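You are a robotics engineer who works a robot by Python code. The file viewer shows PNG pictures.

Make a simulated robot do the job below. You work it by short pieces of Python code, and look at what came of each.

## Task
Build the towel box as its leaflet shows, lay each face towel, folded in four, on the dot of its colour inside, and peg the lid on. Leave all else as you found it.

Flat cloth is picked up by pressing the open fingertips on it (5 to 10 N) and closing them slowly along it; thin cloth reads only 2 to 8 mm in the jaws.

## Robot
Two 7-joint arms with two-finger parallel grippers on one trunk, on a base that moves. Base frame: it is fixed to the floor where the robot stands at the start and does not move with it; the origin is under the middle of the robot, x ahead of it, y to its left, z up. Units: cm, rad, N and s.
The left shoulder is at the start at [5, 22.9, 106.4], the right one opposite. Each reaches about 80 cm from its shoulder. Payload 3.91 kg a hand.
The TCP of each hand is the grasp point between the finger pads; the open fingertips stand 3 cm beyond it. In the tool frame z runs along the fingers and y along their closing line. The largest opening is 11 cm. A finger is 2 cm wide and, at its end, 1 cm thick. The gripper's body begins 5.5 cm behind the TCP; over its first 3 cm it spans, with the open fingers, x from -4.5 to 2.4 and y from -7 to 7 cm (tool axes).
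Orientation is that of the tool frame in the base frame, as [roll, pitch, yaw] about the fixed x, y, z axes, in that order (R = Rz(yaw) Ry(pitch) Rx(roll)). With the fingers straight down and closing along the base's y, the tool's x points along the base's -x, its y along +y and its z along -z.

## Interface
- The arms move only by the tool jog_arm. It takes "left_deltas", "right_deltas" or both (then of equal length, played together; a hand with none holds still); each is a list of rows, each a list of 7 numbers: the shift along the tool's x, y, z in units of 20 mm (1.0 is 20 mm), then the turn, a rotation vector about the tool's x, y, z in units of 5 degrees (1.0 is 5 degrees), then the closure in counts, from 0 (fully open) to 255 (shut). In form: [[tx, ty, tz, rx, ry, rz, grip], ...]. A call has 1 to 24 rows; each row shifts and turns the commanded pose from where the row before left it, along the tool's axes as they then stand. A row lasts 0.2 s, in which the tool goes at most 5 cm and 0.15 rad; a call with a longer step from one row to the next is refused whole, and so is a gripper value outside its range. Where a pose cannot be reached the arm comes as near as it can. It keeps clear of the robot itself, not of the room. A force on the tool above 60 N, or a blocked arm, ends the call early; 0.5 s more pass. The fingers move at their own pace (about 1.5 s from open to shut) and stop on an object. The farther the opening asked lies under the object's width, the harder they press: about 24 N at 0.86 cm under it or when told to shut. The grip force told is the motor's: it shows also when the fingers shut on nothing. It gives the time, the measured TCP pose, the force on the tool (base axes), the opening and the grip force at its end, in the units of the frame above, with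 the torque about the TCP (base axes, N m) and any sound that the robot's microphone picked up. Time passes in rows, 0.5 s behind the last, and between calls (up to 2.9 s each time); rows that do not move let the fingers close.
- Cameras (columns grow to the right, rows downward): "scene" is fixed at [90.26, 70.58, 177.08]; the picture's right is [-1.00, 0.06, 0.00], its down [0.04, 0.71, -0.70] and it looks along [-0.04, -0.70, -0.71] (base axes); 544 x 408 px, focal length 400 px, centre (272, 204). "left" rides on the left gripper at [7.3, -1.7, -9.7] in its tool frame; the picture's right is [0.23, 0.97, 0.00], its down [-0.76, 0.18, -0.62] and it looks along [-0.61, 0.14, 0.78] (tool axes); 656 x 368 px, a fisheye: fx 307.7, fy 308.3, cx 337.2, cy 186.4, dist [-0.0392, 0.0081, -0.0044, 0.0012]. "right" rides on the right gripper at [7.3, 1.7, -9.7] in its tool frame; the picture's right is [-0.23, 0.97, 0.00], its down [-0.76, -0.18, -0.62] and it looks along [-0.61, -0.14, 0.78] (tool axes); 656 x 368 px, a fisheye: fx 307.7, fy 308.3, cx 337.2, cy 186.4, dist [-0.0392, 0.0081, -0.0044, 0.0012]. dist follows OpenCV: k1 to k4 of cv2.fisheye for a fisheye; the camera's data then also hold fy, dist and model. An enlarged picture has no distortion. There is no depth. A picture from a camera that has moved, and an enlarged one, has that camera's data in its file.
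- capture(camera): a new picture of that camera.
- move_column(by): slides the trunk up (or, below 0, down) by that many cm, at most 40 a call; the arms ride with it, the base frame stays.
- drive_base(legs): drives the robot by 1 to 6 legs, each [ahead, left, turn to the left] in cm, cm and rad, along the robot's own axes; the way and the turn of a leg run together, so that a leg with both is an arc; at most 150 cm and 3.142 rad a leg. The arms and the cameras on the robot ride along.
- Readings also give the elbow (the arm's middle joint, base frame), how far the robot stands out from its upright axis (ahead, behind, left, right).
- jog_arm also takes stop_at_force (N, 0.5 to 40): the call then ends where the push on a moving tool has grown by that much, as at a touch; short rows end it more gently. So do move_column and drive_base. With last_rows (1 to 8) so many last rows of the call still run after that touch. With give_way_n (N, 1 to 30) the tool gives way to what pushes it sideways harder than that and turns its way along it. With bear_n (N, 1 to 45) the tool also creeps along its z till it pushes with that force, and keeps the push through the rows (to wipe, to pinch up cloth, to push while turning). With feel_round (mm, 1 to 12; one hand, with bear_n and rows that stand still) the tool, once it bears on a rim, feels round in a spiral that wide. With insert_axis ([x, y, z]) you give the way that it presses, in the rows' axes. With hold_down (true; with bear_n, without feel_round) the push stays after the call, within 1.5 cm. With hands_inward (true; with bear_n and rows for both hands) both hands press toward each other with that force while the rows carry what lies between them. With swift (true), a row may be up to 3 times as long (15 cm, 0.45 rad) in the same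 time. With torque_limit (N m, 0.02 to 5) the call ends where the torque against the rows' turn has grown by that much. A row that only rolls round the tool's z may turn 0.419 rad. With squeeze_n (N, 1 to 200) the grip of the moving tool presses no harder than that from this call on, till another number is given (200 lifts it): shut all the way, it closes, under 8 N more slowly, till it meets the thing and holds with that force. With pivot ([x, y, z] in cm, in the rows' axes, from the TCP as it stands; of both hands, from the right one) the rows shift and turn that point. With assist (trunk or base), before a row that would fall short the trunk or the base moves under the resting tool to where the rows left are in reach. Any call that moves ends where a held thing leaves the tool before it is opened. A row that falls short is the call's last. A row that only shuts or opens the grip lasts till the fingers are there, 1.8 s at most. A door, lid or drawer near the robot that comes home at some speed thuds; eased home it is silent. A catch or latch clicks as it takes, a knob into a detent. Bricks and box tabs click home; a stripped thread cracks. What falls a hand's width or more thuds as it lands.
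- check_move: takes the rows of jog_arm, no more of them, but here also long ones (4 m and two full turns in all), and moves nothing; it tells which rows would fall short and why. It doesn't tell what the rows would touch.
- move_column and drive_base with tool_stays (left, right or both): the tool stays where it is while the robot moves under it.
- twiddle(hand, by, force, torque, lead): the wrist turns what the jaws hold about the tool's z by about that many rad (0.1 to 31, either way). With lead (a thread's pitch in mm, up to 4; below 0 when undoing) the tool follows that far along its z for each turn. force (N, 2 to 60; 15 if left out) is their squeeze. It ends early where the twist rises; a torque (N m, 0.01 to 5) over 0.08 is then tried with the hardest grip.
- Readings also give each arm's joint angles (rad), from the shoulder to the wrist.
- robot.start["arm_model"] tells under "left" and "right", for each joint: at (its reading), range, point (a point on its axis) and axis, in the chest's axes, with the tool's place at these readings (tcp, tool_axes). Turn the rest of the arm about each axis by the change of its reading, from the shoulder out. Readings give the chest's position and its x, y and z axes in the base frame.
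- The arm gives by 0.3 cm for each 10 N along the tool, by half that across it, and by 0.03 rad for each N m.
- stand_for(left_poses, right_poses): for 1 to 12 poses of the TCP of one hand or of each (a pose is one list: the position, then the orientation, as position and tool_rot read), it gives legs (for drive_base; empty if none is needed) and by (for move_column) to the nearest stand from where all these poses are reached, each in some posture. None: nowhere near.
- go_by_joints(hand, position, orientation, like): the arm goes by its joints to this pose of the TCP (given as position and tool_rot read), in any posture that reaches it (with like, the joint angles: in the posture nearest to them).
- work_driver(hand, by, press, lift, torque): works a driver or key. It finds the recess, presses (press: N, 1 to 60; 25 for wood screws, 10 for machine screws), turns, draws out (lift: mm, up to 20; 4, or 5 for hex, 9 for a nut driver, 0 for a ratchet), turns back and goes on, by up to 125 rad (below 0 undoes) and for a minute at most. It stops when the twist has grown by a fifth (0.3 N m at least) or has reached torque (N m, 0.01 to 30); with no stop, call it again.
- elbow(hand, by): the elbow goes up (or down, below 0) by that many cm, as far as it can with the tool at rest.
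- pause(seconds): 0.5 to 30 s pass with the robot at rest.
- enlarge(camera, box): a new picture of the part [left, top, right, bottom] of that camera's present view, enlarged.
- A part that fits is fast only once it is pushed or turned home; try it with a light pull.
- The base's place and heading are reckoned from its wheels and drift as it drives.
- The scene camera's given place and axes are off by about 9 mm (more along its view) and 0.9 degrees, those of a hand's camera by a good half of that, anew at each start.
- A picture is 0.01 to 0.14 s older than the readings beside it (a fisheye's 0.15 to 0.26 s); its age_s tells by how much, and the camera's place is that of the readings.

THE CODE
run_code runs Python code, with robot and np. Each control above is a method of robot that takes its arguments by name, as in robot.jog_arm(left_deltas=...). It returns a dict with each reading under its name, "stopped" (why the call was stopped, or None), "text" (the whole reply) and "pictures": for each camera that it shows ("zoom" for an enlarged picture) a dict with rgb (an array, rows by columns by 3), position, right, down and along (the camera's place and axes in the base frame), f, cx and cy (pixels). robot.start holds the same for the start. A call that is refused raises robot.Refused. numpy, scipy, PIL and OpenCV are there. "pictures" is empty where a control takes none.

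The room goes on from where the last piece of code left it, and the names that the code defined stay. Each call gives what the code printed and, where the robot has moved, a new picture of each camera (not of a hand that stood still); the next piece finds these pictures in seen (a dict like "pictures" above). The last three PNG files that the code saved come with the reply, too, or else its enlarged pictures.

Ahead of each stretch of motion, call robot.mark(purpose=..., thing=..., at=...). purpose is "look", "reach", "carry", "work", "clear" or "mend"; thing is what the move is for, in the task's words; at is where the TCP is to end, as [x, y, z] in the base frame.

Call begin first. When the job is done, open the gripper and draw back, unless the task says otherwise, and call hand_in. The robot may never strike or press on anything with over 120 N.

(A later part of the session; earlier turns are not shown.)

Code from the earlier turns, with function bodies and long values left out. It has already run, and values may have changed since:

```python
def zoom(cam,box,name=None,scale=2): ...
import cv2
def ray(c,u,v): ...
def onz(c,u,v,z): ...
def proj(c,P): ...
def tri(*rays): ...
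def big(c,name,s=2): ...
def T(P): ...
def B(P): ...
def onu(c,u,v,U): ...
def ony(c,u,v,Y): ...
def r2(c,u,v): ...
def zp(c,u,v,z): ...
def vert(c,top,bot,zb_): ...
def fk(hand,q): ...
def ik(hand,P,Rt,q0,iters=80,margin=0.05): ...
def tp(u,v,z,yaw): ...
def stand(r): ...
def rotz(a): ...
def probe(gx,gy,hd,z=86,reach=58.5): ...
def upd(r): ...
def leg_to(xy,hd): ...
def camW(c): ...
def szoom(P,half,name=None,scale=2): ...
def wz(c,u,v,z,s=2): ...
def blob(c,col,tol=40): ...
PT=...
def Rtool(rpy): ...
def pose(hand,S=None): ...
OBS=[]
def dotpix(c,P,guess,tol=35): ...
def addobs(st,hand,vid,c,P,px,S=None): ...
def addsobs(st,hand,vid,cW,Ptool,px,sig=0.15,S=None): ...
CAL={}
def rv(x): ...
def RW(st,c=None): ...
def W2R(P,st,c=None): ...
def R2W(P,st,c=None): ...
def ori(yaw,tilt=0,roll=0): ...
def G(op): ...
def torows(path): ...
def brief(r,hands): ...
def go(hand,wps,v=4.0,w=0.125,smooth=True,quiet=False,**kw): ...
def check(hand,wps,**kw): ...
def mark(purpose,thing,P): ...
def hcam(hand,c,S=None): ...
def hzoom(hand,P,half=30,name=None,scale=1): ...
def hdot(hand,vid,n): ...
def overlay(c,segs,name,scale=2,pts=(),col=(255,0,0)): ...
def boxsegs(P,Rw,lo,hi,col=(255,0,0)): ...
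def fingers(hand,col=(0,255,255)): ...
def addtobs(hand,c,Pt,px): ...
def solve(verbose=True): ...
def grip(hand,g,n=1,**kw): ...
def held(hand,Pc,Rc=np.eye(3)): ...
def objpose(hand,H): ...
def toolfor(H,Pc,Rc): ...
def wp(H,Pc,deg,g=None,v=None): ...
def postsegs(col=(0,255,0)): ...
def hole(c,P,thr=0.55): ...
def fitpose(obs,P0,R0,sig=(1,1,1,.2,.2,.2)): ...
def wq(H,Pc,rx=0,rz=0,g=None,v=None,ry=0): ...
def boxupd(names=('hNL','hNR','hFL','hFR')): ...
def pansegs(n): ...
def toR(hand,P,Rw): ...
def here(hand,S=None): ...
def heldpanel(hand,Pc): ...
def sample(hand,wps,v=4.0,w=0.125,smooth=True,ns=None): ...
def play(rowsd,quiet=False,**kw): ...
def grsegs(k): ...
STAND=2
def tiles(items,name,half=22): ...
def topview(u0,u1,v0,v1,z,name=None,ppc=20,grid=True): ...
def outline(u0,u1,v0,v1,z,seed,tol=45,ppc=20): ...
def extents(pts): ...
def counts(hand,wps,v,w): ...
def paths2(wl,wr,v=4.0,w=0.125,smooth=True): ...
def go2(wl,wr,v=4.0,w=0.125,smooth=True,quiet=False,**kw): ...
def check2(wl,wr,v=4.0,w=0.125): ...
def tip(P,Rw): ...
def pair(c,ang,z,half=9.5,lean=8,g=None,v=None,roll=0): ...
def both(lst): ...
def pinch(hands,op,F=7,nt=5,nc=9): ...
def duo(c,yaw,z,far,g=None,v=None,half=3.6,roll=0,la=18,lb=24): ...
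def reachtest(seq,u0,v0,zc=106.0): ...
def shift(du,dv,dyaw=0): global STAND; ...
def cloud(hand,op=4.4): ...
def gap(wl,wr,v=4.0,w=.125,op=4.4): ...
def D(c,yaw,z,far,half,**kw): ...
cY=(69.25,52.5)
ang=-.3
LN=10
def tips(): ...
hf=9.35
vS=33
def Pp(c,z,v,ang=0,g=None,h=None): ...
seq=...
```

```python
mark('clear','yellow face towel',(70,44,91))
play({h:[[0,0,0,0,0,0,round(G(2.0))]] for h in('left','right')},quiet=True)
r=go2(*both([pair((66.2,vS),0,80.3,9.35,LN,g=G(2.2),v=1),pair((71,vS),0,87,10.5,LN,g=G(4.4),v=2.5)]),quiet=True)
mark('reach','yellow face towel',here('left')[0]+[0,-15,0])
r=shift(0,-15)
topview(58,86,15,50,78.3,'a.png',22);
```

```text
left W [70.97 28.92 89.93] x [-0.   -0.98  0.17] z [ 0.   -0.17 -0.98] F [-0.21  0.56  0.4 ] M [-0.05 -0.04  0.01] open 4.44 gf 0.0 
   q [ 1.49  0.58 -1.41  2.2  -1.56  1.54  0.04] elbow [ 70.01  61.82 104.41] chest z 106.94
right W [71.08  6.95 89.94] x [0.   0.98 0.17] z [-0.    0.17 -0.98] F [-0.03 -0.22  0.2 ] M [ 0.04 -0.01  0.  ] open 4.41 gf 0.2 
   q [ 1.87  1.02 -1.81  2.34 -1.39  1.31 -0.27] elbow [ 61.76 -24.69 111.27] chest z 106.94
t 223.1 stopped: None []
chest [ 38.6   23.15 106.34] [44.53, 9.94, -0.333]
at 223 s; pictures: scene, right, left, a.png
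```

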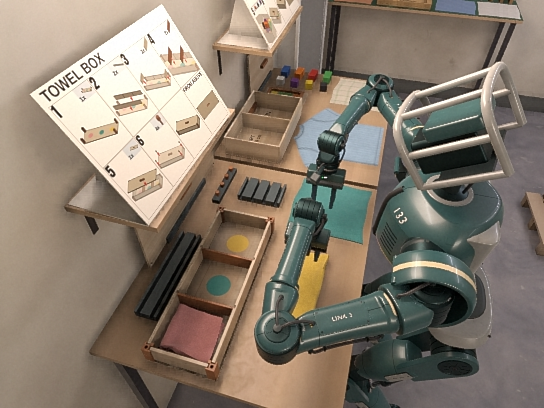

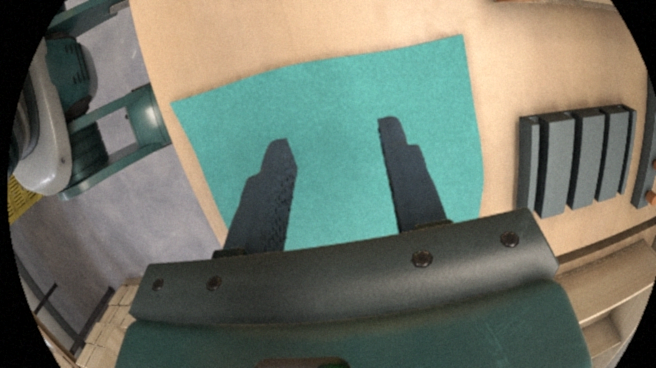

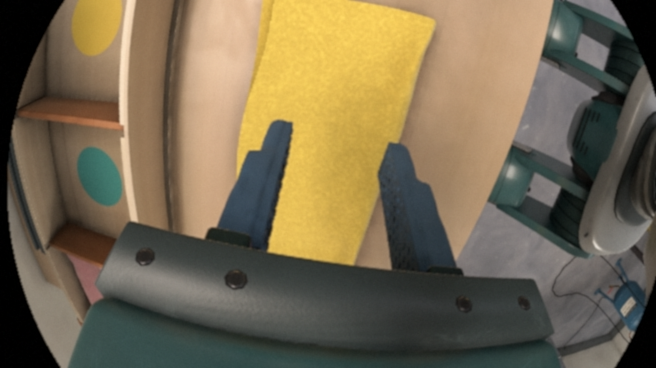

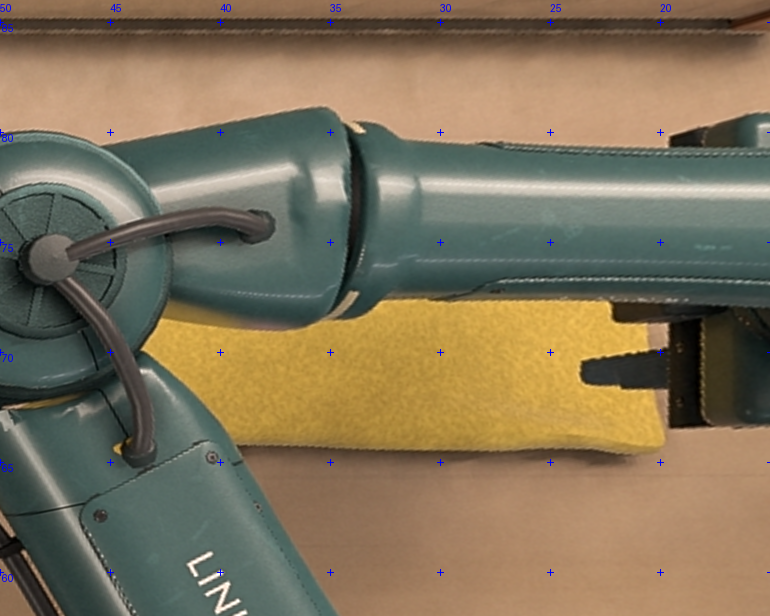

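```python
hdot('left',15,'teal'); hdot('left',15,'yel')
PT['tealNL']=np.array([56.1,12.15,77.95])
z1=hzoom('right',PT['tealFL'],30); z2=hzoom('right',PT['tealNL'],30)
def corner(c,P,col,direc):
    """outermost towel pixel toward direc (in the table plane)"""
    lab,st,ce=blob(c,col,70); i=1+np.argmax(st[1:,4]); cn=max(cv2.findContours((lab==i).astype(np.uint8),cv2.RETR_EXTERNAL,cv2.CHAIN_APPROX_NONE)[0],key=len)[:,0]+.5
    pts=np.array([onz(c,a,b,P[2]) for a,b in cn]); j=np.argmax(pts[:,:2]@direc); return cn[j],pts[j]
tc=seen['right']['rgb'][90:110,320:340].reshape(-1,3).mean(0)
px,P=corner(hcam('right',z1),PT['tealFL'],tc,[1,1]); print(P,PT['tealFL']); addobs(STAND,'right',16,z1,PT['tealFL']+[0,0.15,0],px)
px,P=corner(hcam('right',z2),PT['tealNL'],tc,[-1,1]); print(P,PT['tealNL']); addobs(STAND,'right',16,z2,PT['tealNL']+[0,0.15,0],px)
solve()
cS=(71.9,33.2); yS=0
def layin(c0,yS,far,vd,hf):
    sg_=1 if far=='left' else -1; Y=90*sg_; c0=np.array(c0); f=lambda t,u: (u,c0[1]+(vd-c0[1])*t)
    up=[D(c0,yS,81.5,far,hf,v=1.2,g=255),D(f(0.03,c0[0]+.7),yS,89,far,hf,v=2.5),D(f(.4,76),Y*.4,92,far,hf,roll=3,v=3),D(f(1,79.5),Y,90.3,far,hf,roll=8,v=3)]
    over=[D((86,vd),Y,87.8,far,hf,roll=8,v=1.8),D((90.3,vd),Y,83.3,far,hf,roll=8,v=1.5),D((93,vd),Y,81.4,far,hf,roll=10,v=1.2)]
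    fin=[D((96.5,vd),Y,80.6,far,hf,roll=14,v=1),D((98.8,vd),Y,80.45,far,hf,roll=17,v=.8)]
    return up,over,fin
a=duo(cS,yS,80.2,'left',g=G(4.4)); b=duo(cS,yS,83,'left',g=G(4.4),half=5)
wl=[((78.5,35,89),ori(-45,8),G(4.4)),b[0],a[0]+(1.5,)]
wr=[((66,19,89),ori(45,-18),G(4.4)),b[1],a[1]+(1.5,)]
print(gap(wl,wr))
up,over,fin=layin(cS,yS,'left',23.6,3.2); x,y=both(up+over+fin)
check2(wl,wr); check2(wl+x[:4],wr+y[:4]); check2(wl+x,wr+y)
```

```text
teal [410.8  322.42] [410.9  334.61] (6.801793575286865, 6.879823207855225)
yel [339.23 489.35] [343.19 503.83] (6.850000381469727, 6.915706634521484)
[81.28 11.4  77.9 ] [81.25 11.76 77.9 ]
[52.22 14.08 77.95] [56.1  12.15 77.95]
scale -0.0006 tilt deg [-0.01  0.25] tz 0.73 stand {1: (array([0.33, 1.52]), 0.81), 2: (array([0.21, 0.61]), 0.01), 3: (array([0.46, 1.24]), -0.36), 4: (array([0.4 , 0.38]), -3.07)}
left cam [0.27 0.11 0.08] [ 0.52 -0.02  0.4 ] hand [0.1  0.12 0.18] [-0.11 -0.18 -0.26]
right cam [ 0.26 -0.03 -0.2 ] [-0.17 -0.08 -0.12] hand [-0.1  -0.13 -0.2 ] [-0.11 -0.09  0.05]
res [0.8 1.7 1.4 0.6 2.8 0.4 1.  2.3 1.  0.4 1.3 0.3 1.9 3.7 0.2 0.5 0.5 0.3 0.5 0.4 1.2 1.7 1.5 0.6 1.  0.3 0.3 0.4 0.1 0.2 0.2 1.  1.4 0.5 1.3 0.4 0.7
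 0.4 0.5 0.4 0.5 1.  3.2 3.  2.7 2.6 1.3 0.9 0.6 0.8 1.2 1.7 0.7 1.  2.5 1.5 0.5 1.3 1.4 1.1 0.8]
view 13 [0.01 0.1  0.11] [ 0.08 -0.11  0.1 ]
view 14 [-0.01 -0.11  0.1 ] [-0.05 -0.04 -0.08]
view 15 [ 0.03 -0.07 -0.06] [ 0.1   0.04 -0.3 ]
view 16 [-0.02  0.07 -2.4 ] [-0.03 -0.05  0.37]
[4.8 4.5 4.4 4.9 6.2 7.6 6.9 7.1 7.6 7.  5.7 5.1 5.5 5.8 5.9 6.1 5.5 4.6 4.  3.7]
19 rows; every row is in reach
39 rows; every row is in reach
58 rows; every row is in reach
at 223 s; pictures: scene, 436_zoom.png, 438_zoom.png, 440_zoom.png
```

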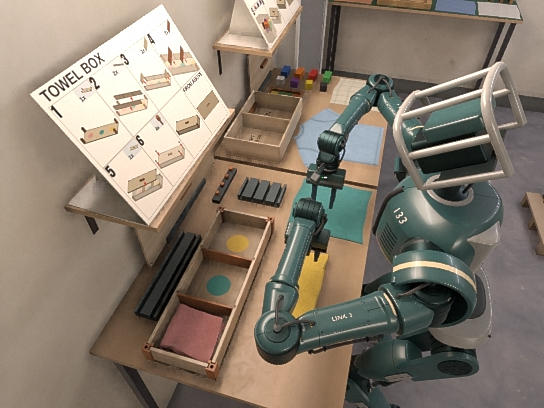

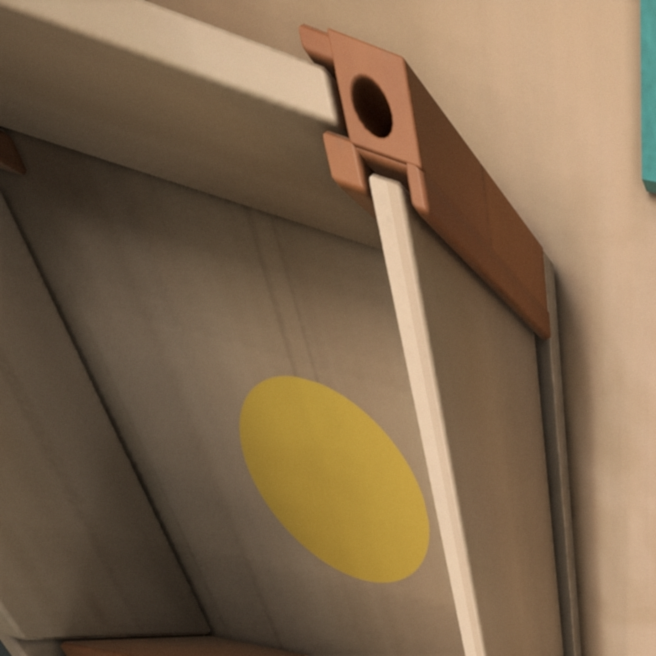

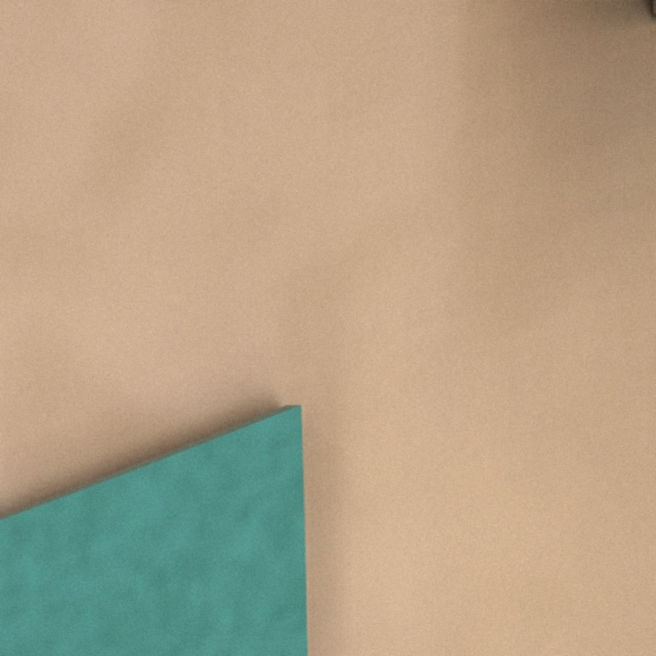

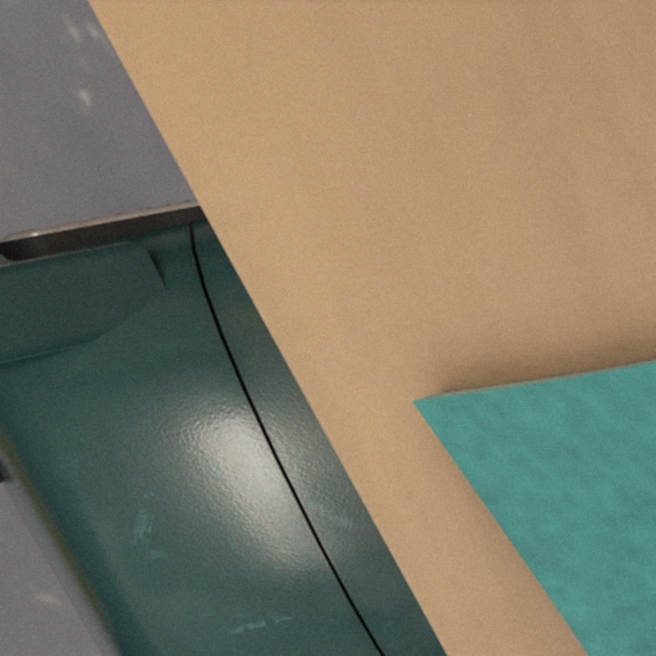

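```python
OBS.pop(); OBS[-1]['P']=PT['tealFL'].copy()
addobs(STAND,'right',16,z2,(56.0,12.0,77.95),(413,401))
oy=[o for o in OBS if o['vid']==15][-1]; addobs(STAND,'left',15,oy['c'],PT['hNR'],(372,105.5))
solve()
assert abs(np.degrees(CAL['st'][STAND][2]))<1.2
print(gap(wl,wr).min()); 
mark('reach','yellow face towel',a[0][0]-[0,0,1.6])
r=go2(wl,wr)
```

```text
scale -0.0002 tilt deg [0.06 0.05] tz 0.5 stand {1: (array([0.37, 1.51]), 0.86), 2: (array([0.28, 0.48]), -0.01), 3: (array([0.4 , 1.09]), -0.25), 4: (array([0.22, 0.72]), -0.21)}
left cam [0.22 0.11 0.1 ] [0.55 0.09 0.35] hand [ 0.13  0.11 -0.02] [-0.16 -0.27 -0.22]
right cam [ 0.24  0.09 -0.28] [0.15 0.09 0.16] hand [-0.13 -0.12  0.01] [-0.09  0.14 -0.19]
res [0.7 1.5 1.4 0.8 2.7 0.4 1.  2.5 1.2 0.6 1.5 0.5 1.9 3.6 0.3 0.5 0.6 0.2 0.6 0.5 1.  1.4 1.6 0.6 0.9 0.2 0.3 0.4 0.1 0.3 0.3 1.  1.2 0.4 0.9 0.2 0.5
 0.2 0.1 0.6 0.3 0.1 0.3 0.5 0.2 0.5 0.6 1.1 0.9 0.6 0.8 1.2 1.5 0.8 0.6 2.5 1.3 0.4 0.9 1.4 0.8 0.5]
view 13 [0.01 0.02 0.07] [ 0.04 -0.09  0.03]
view 14 [-0.01 -0.03  0.03] [-0.02 -0.03 -0.02]
view 15 [ 0.05  0.05 -0.04] [0.02 0.02 0.02]
view 16 [-0.05 -0.05  0.07] [-0.01  0.05  0.02]
3.6
left W [76.47 33.15 83.07] x [ 0.95 -0.   -0.31] z [-0.31 -0.   -0.95] F [-0.38 -0.14  0.1 ] M [ 0.03 -0.05  0.01] open 4.44 gf 0.0 
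   q [ 1.43  0.52 -1.57  1.77 -1.4   1.63  1.24] elbow [ 70.64  60.75 102.47] chest z 106.84
right W [67.05 33.13 82.87] x [ 0.91 -0.    0.41] z [ 0.41  0.   -0.91] F [ 0.41  0.04 -0.7 ] M [ 0.    0.02 -0.  ] open 4.41 gf 0.1 
   q [ 1.69 -0.18 -1.84  2.   -1.93  1.5   2.24] elbow [ 73.96   8.59 109.53] chest z 106.84
t 227.2 stopped: None ["left joints allow a turn about the tool's z of: [4.189, -1.745]", "right joints allow a turn about the tool's z of: [1.047, -5.236]"]
at 227 s; pictures: scene, right, left
```

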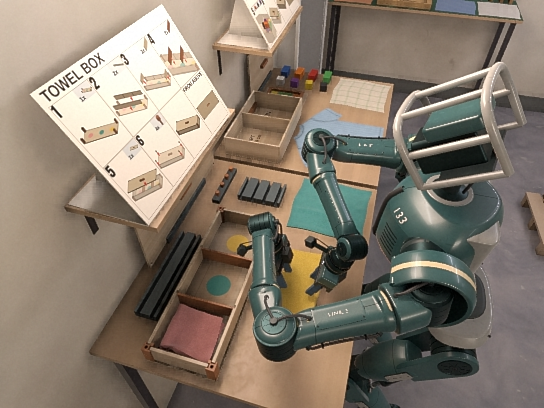

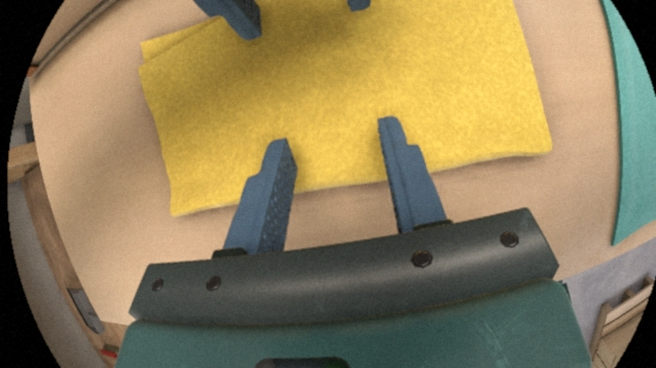

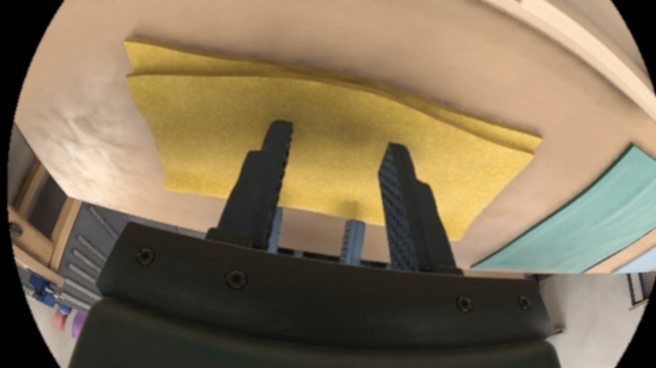

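```python
cl,cr=hcam('left',seen['left']),hcam('right',seen['right'])
pl=[wz(cl,*p,z,1) for p,z in[((126,78),78.3),((535,154),78.3),((124,43),77.95),((543,140),77.95)]]; pr=[wz(cr,*p,z,1) for p,z in[((171,216),78.9),((552,151),78.9)]]
print(pl,np.mean(pl,0),pr,np.mean(pr,0))
vf,vn=np.mean(pl,0)[1],np.mean(pr,0)[1]; vm=(vf+vn)/2; cS=(71.7,vm-.2); yS=float(np.clip(np.degrees(np.arctan2(vf-vn,12))*.5,-2,2)); print(cS,yS)
def pinch(hands,op,F=7,nt=2,nc=5,last=1.3):
    rows=[[0,0,0,0,0,0,round(G(op))]]*nt+[[0,0,0,0,0,0,round(G(op+(last-op)*(k+1)/nc))] for k in range(nc)]+[[0,0,0,0,0,0,255]]*2
    return play({h:[list(x) for x in rows] for h in hands},bear_n=F)
c=duo(cS,yS,78.7,'left')
r=go2([c[0]],[c[1]],v=.8,stop_at_force=5,quiet=True)
r=pinch(['left','right'],4.4,F=8,last=1.6)
tl,tr=tips(); print(tl,tr,np.linalg.norm(tl-tr)/2)
zoom('left',[200,0,480,230],'a.png',1);
```

```text
[array([76.52, 45.71, 78.3 ]), array([77.08, 20.78, 78.3 ]), array([78.73, 45.49, 77.95]), array([78.1 , 20.75, 77.95])] [77.61 33.18 78.12] [array([65.91, 45.61, 78.9 ]), array([65.66, 20.59, 78.9 ])] [65.78 33.1  78.9 ]
(71.7, np.float64(32.94249005132889)) 0.1933686281147028
left W [75.98 32.86 81.15] x [ 0.95  0.   -0.3 ] z [-0.3  -0.   -0.95] F [-0.25 -0.5   7.7 ] M [ 0.03 -0.04 -0.03] open 0.9 gf 24.1 
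   q [ 1.4   0.52 -1.59  1.78 -1.44  1.6   1.25] elbow [ 70.57  60.6  101.58] chest z 106.87
right W [67.   32.95 81.27] x [0.91 0.   0.41] z [ 0.41 -0.   -0.91] F [-0.37 -1.93  9.9 ] M [-0.01  0.02 -0.  ] open 0.93 gf 24.2 
   q [ 1.66 -0.18 -1.88  1.99 -1.96  1.49  2.25] elbow [ 74.03   8.72 108.64] chest z 106.87
t 231.1 stopped: None ["left joints allow a turn about the tool's z of: [4.189, -1.745]", "right joints allow a turn about the tool's z of: [1.047, -4.887]"]
[75.07 32.85 78.29] [68.22 32.94 78.53] 3.4281560409662792
at 231 s; pictures: scene, right, left, a.png
```

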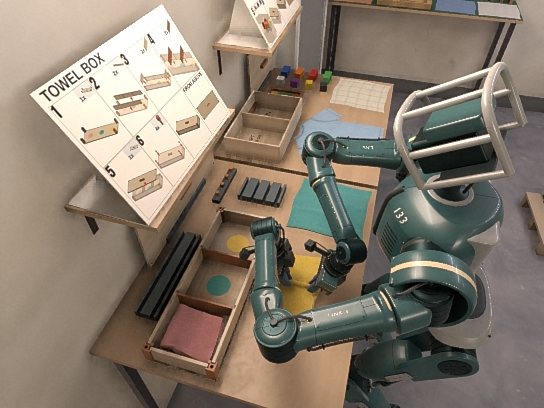

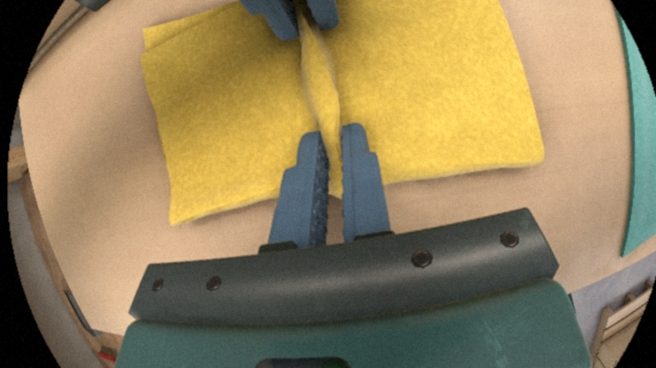

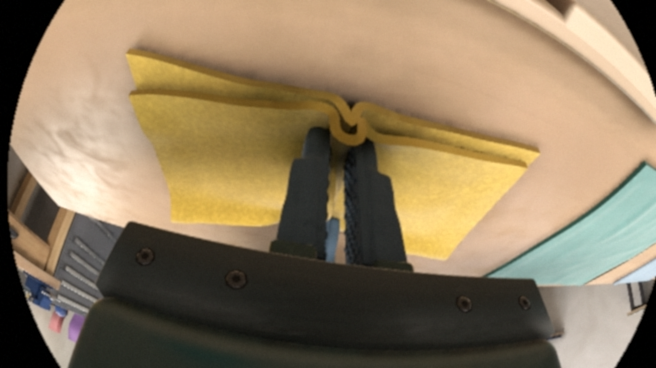

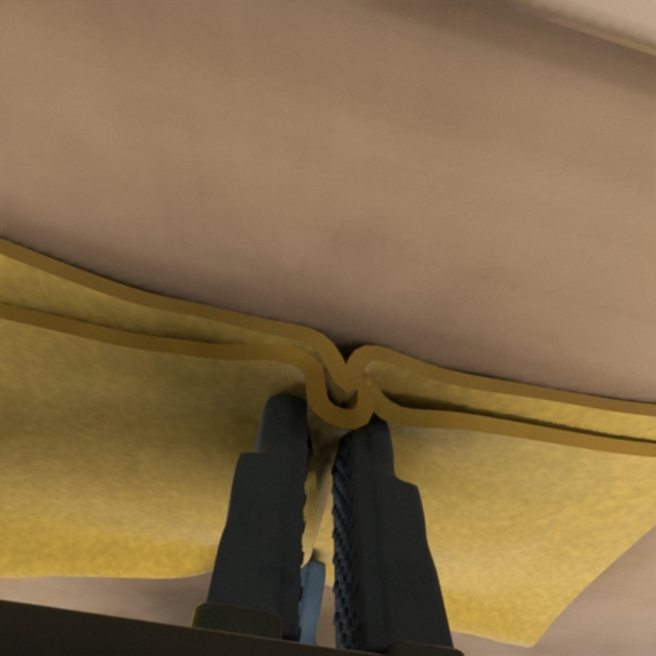

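```python
c0=(71.65,32.9); vd=23.5; hf=3.25
up,over,fin=layin(c0,yS,'left',vd,hf); up[0]=D(c0,yS,81.5,'left',3.35,v=1.2,g=255)
print(gap(*both(up+over+fin),op=1).min()); check2(*both(up)); check2(*both(up+over+fin))
mark('carry','yellow face towel',fin[-1][0][0])
r=go2(*both(up),w=.11)
zoom('left',[220,0,460,220],'a.png',1);
```

```text
1.9
23 rows; every row is in reach
42 rows; every row is in reach
left W [79.09 27.63 92.73] x [ 0.04  0.95 -0.3 ] z [ 0.12 -0.31 -0.94] F [-0.44 -1.43  0.6 ] M [-0.11 -0.04 -0.09] open 0.75 gf 21.8 
   q [ 1.65  0.59 -1.51  2.   -1.54  1.31  2.97] elbow [ 69.88  62.51 108.57] chest z 106.88
right W [79.21 19.05 92.67] x [-0.05  0.91  0.41] z [ 0.13  0.41 -0.9 ] F [-0.14  1.86  0.3 ] M [ 0.09 -0.02 -0.05] open 0.78 gf 22.0 
   q [ 1.71  0.71 -1.61  2.07 -1.5   1.12 -0.22] elbow [ 68.87 -17.62 109.75] chest z 106.88
t 236.2 stopped: None ["left joints allow a turn about the tool's z of: [5.934, 0.0]", "right joints allow a turn about the tool's z of: [3.84, -2.793]"]
at 237 s; pictures: scene, right, left, a.png
```

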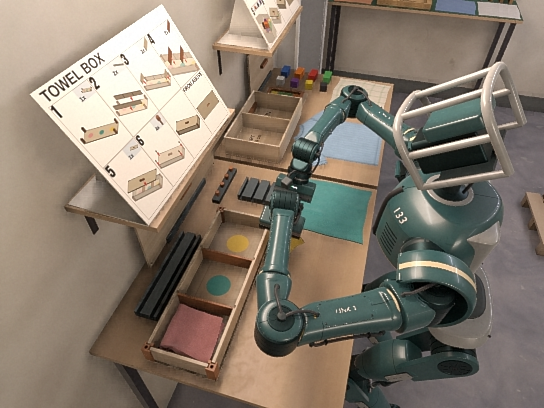

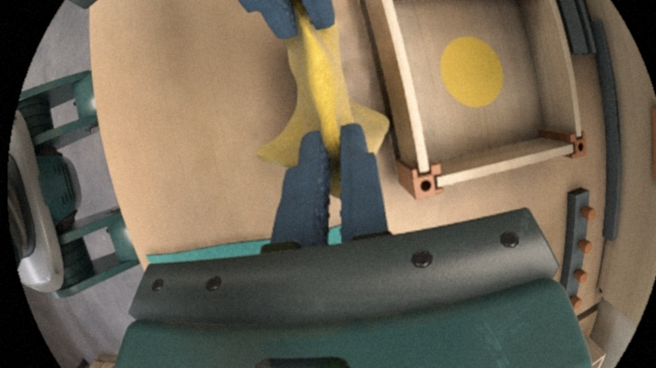

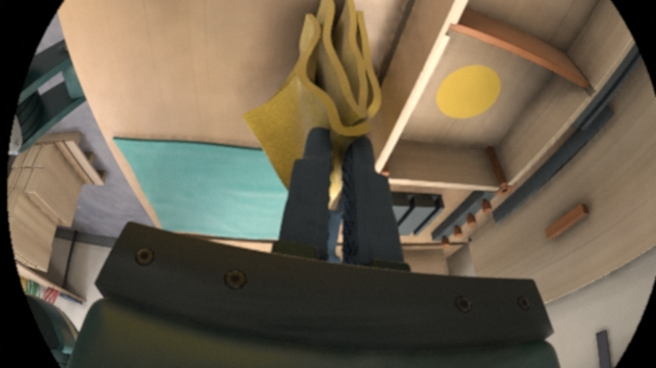

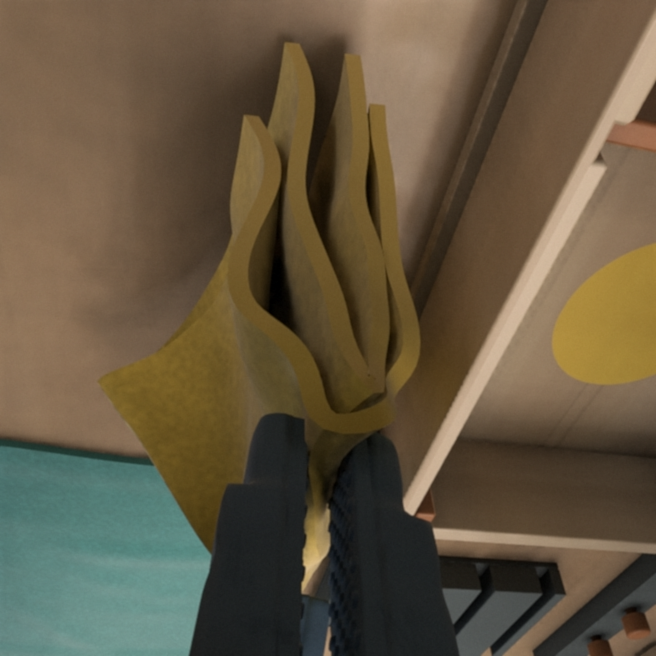

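```python
up,over,fin=layin(c0,yS,'left',23.75,3.2)
r=go2(*both(over),w=.11)
szoom((90,23,84),12,'a.png'); zoom('left',[120,0,460,260],'b.png',1);
```

```text
left W [92.42 27.75 83.99] x [ 0.06  0.95 -0.3 ] z [ 0.17 -0.31 -0.94] F [-0.64 -2.36  0.1 ] M [-0.18 -0.02 -0.07] open 0.75 gf 21.9 
   q [ 1.48  0.43 -1.58  1.47 -1.63  1.16  2.57] elbow [ 72.07  57.98 103.56] chest z 106.95
right W [92.59 19.33 83.82] x [-0.08  0.91  0.4 ] z [ 0.15  0.41 -0.9 ] F [-0.01  2.97  1.1 ] M [0.13 0.06 0.01] open 0.78 gf 21.9 
   q [ 1.51  0.52 -1.66  1.5  -1.51  1.   -0.65] elbow [ 72.1  -12.41 104.65] chest z 106.95
t 240.4 stopped: None ["left joints allow a turn about the tool's z of: [5.411, -0.349]", "right joints allow a turn about the tool's z of: [3.665, -2.269]"]
at 240 s; pictures: scene, right, left, a.png, b.png
```

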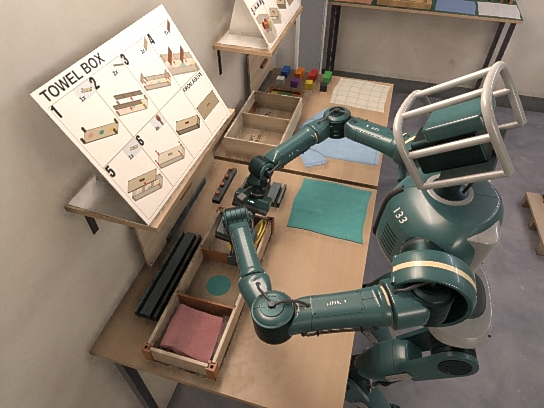

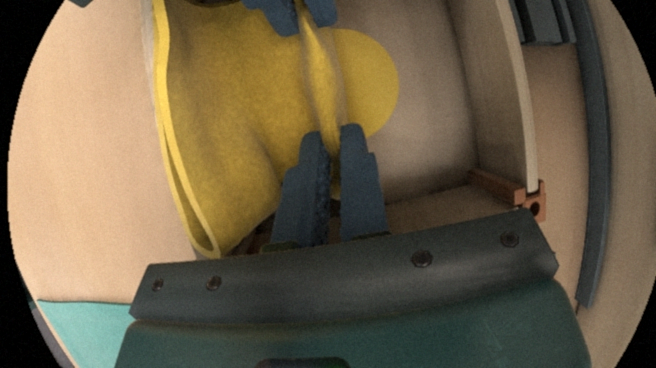

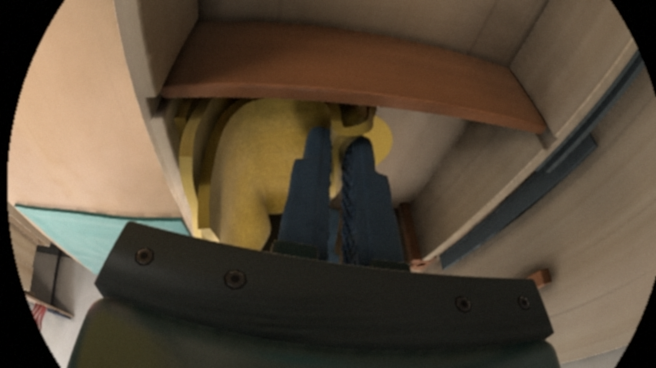

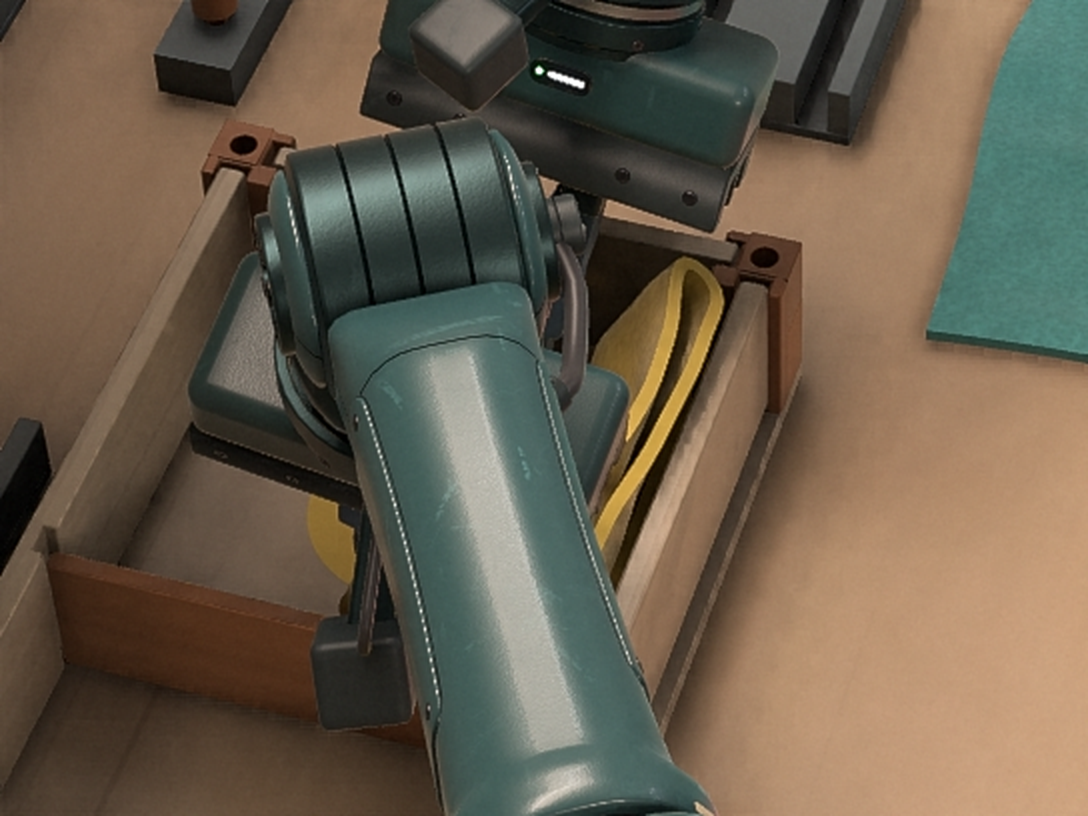

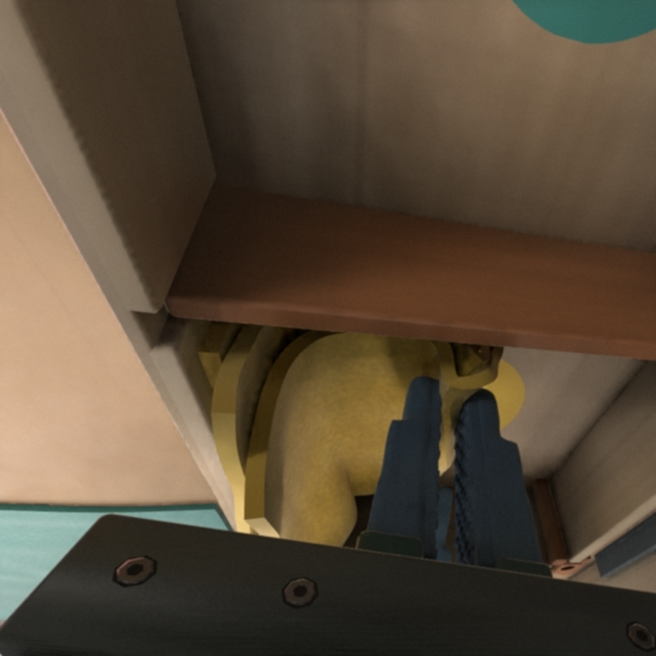

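```python
print(tips(), vd, hf)
print(len(fin), fin[-1])
mark('carry','yellow towel',(98.8,23.75,83.4))
r=go2(*both(fin),w=.11,stop_at_force=8)
print(r['text'][:1200])
c=szoom((94,30,80),16,'s1')
```

```text
[array([92.92, 26.82, 81.18]), array([93.06, 20.56, 81.12])] 23.5 3.25
2 ((array([97.97, 27.88, 83.18]), array([[ 0.09,  0.96,  0.28],
       [ 0.95, -0.  , -0.31],
       [-0.3 ,  0.29, -0.91]]), None, 0.8), (array([98.  , 19.33, 83.07]), array([[-0.12,  0.96,  0.27],
       [ 0.91, -0.  ,  0.41],
       [ 0.39,  0.29, -0.87]]), None, 0.8))
left W [97.96 27.79 83.16] x [ 0.09  0.95 -0.29] z [ 0.28 -0.31 -0.91] F [-0.99 -2.27  1.1 ] M [-0.2   0.08 -0.07] open 0.75 gf 21.2 
   q [ 1.45  0.35 -1.58  1.27 -1.69  1.08  2.45] elbow [ 72.77  55.77 102.86] chest z 106.95
right W [97.98 19.41 83.09] x [-0.13  0.91  0.39] z [ 0.26  0.41 -0.87] F [-1.08  2.7   4.1 ] M [0.16 0.1  0.03] open 0.78 gf 21.0 
   q [ 1.48  0.44 -1.65  1.31 -1.55  0.93 -0.78] elbow [ 72.97 -10.17 103.64] chest z 106.95
t 243.4 stopped: None ["left joints allow a turn about the tool's z of: [5.411, -0.524]", "right joints allow a turn about the tool's z of: [3.84, -2.094]"]
clock: 243.4
left_position: [101.65, -6.17, 83.66]
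left_tool_rot: [2.841, 0.298, 1.139]
left_force: [-1.7, -1.8, 1.1]
left_moment: [-0.16, 0.14, -0.07]
left_opening: 0.75
left_grip_force: 21.2
left_joint angles: [1.454, 0.351, -1.576, 1.271, -1.693, 1.077, 2.449]
left_elbow: [87.61, 28.79, 103.39]
right_position: [99.08, -13.83, 83.56]
right_tool_rot: [2.819, -0.406, 1.365]
right_force: [-0.1, 2.9, 4.1]
right_moment: [0.18, 0.04, 0.03]
right_opening: 0.78
right_grip_force: 21.0
right_joint angles: [1.478, 0.442, -1.646, 1.312, -1.552, 0.93, -0.778]
right_elbow: [65.39, -33.29, 104.1]
left joints allow a turn about the tool's z of: [5.411, -0.524]
right joints allow a turn about the tool's z of: [3.84, -2.094]
trunk travel left (down, up): [-28.9, 21.4]
robot x, y, heading: [44.52, 9.91, -0.333]
stands out: [64.0, 30.0, 38.0, 41.0]
chest position: [44.56, 10.11, 106.95]
chest axes: [[0.9457, -0.3251, 0.0005], [0.3251, 0.9457, 0.0], [-0.0005, 0.0002, 1.0]]
Traceback (most recent call last):
  File "code92", line 6, in <module>
    c=szoom((94,30,80),16,'s1')
  File "code18", line 14, in szoom
    return camW(zoom('scene',[int(round(x)) for x in(l,t,r_,b)],name,scale))
                ~~~~^^^^^^^^^^^^^^^^^^^^^^^^^^^^^^^^^^^^^^^^^^^^^^^^^^^^^^^
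  File "code2", line 5, in zoom
    im=Image.fromarray(z['rgb']); im=im.resize((im.width*scale,im.height*scale),Image.LANCZOS); im.save(name)
                                                                                                ~~~~~~~^^^^^^
ValueError: unknown file extension:
at 243 s; pictures: scene, right, left, 461_zoom.png
```

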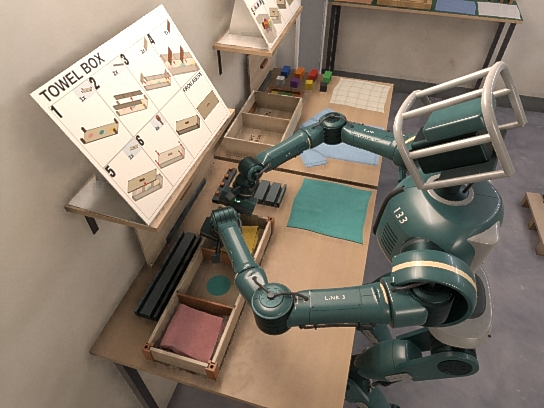

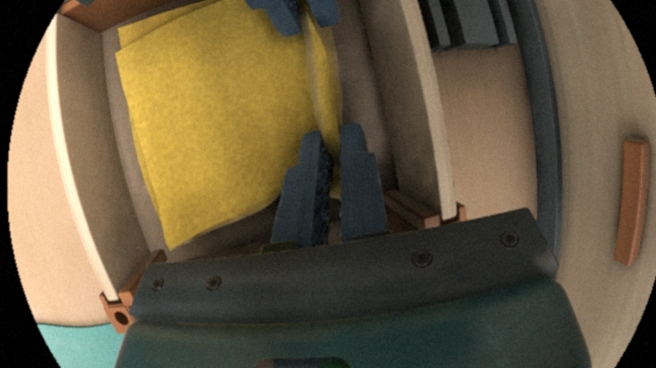

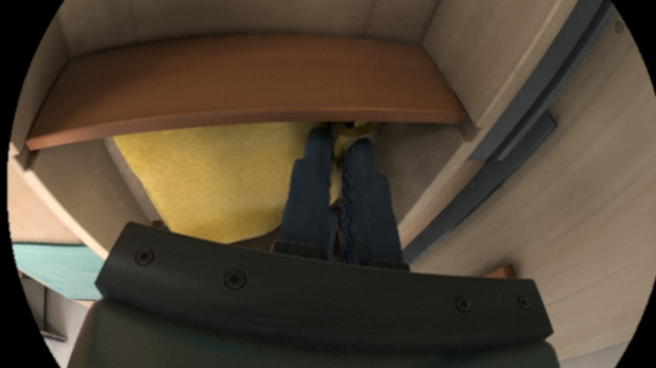

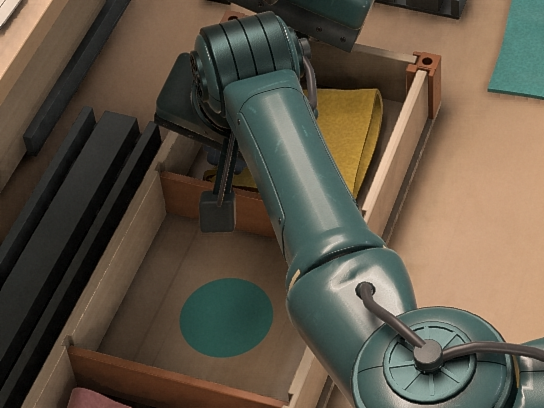

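```python
vd=23.75; hf=3.2
mark('clear','yellow towel',(88,23.75,92))
r=play({h:[[0,0,0,0,0,0,round(G(2.4))]] for h in('left','right')})
r=go2(*both([D((99,vd),90,82.5,'left',hf,roll=17,v=.8),D((97,vd),90,87,'left',hf+.3,roll=16,v=2),D((88,vd),90,89,'left',hf+3,roll=10,g=G(3.6),v=3)]))
c=szoom((94,30,80),16,'s1.png')
```

```text
left W [97.99 27.99 83.12] x [ 0.09  0.95 -0.29] z [ 0.28 -0.31 -0.91] F [0.48 1.03 1.8 ] M [-0.12 -0.01 -0.03] open 2.41 gf 0.0 
   q [ 1.45  0.36 -1.58  1.27 -1.7   1.08  2.45] elbow [ 72.73  55.88 102.88] chest z 106.95
right W [98.   19.48 83.27] x [-0.13  0.91  0.39] z [ 0.26  0.41 -0.87] F [0.63 0.02 2.9 ] M [0.11 0.03 0.04] open 2.35 gf 0.1 
   q [ 1.48  0.44 -1.64  1.32 -1.55  0.93 -0.78] elbow [ 73.01 -10.27 103.76] chest z 106.95
t 245.0 stopped: None ["left joints allow a turn about the tool's z of: [5.411, -0.524]", "right joints allow a turn about the tool's z of: [3.665, -2.094]"]
left W [87.46 31.   91.72] x [ 0.05  0.95 -0.31] z [ 0.16 -0.31 -0.94] F [-0.19  1.1   0.5 ] M [-0.11 -0.03 -0.01] open 3.65 gf 0.2 
   q [ 1.58  0.6  -1.49  1.75 -1.56  1.3   2.68] elbow [ 69.74  62.89 106.97] chest z 106.95
right W [87.56 16.26 91.44] x [-0.07  0.92  0.4 ] z [ 0.16  0.4  -0.9 ] F [ 0.17 -0.47  0.4 ] M [0.05 0.02 0.03] open 3.57 gf 0.0 
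   q [ 1.63  0.69 -1.58  1.78 -1.47  1.14 -0.52] elbow [ 69.36 -17.23 108.04] chest z 106.95
t 248.1 stopped: None ["left joints allow a turn about the tool's z of: [5.585, -0.349]", "right joints allow a turn about the tool's z of: [3.491, -2.443]"]
at 248 s; pictures: scene, right, left, s1.png
```

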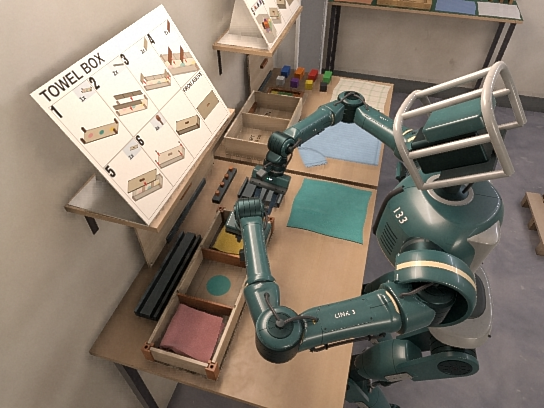

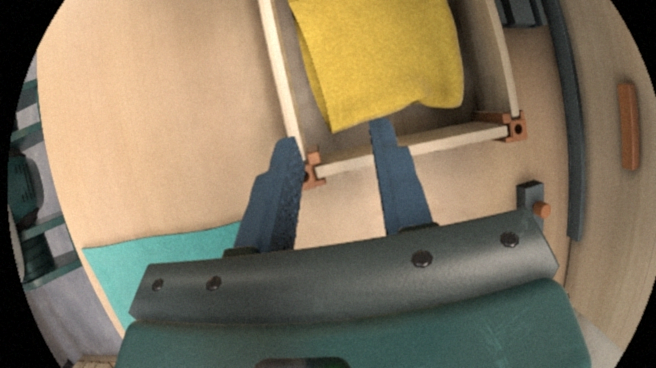

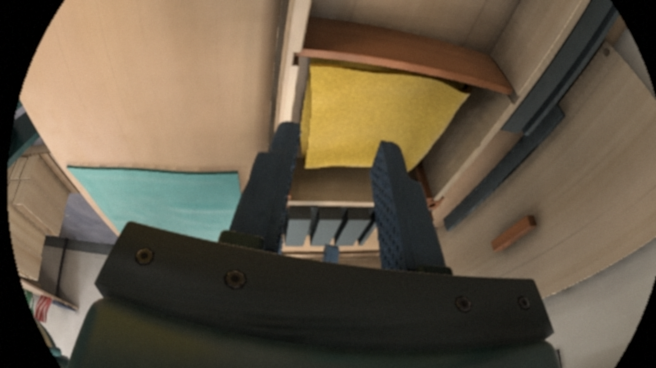

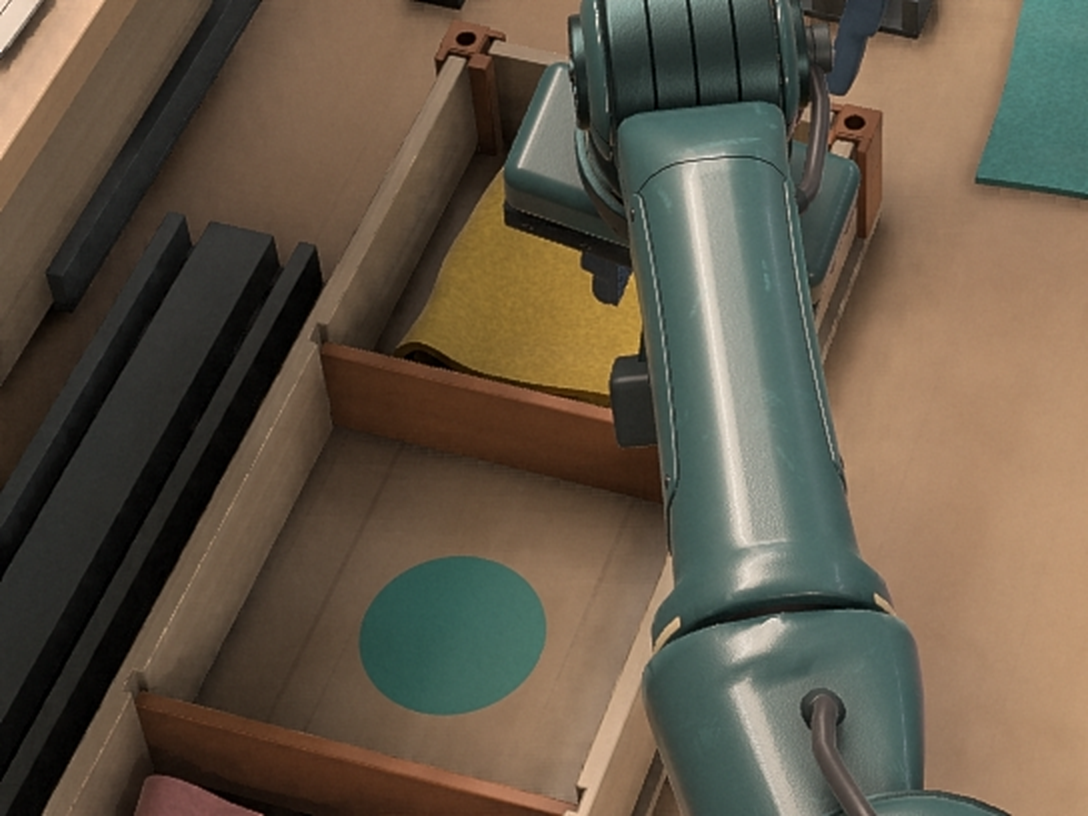

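```python
import inspect
cl=hzoom('left',(94,23.6,79),12)
cr=hzoom('right',(94,23.6,79),12)
```

```text
at 248 s; pictures: 468_zoom.png, 470_zoom.png
```

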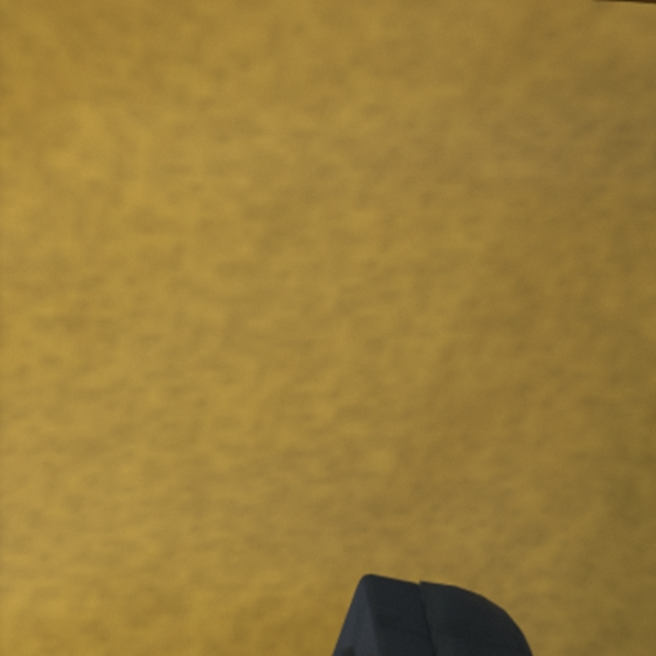

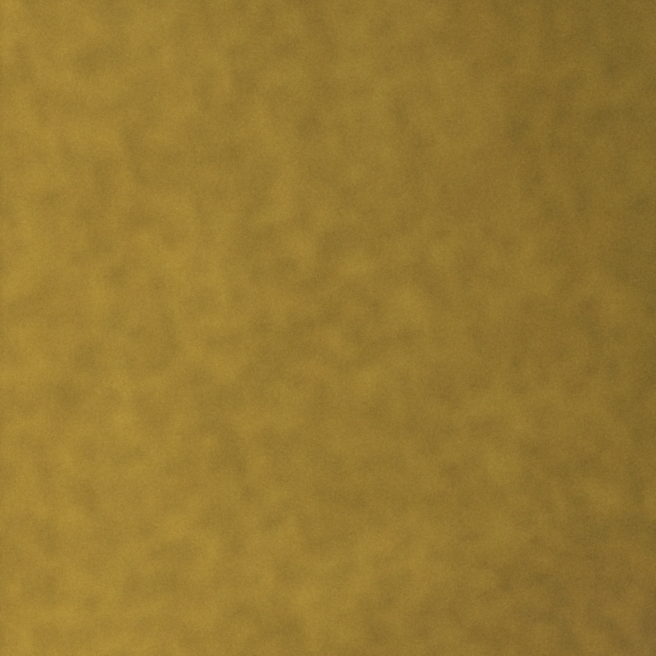

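```python
zl=hzoom('left',(94,23.6,79),110)
cl=hcam('left',zl); overlay(cl,postsegs(),'a.png',1)
zr=hzoom('right',(94,21,79),70)
cr=hcam('right',zr); overlay(cr,postsegs(),'b.png',1)
```

```text
at 248 s; pictures: a.png, b.png
```

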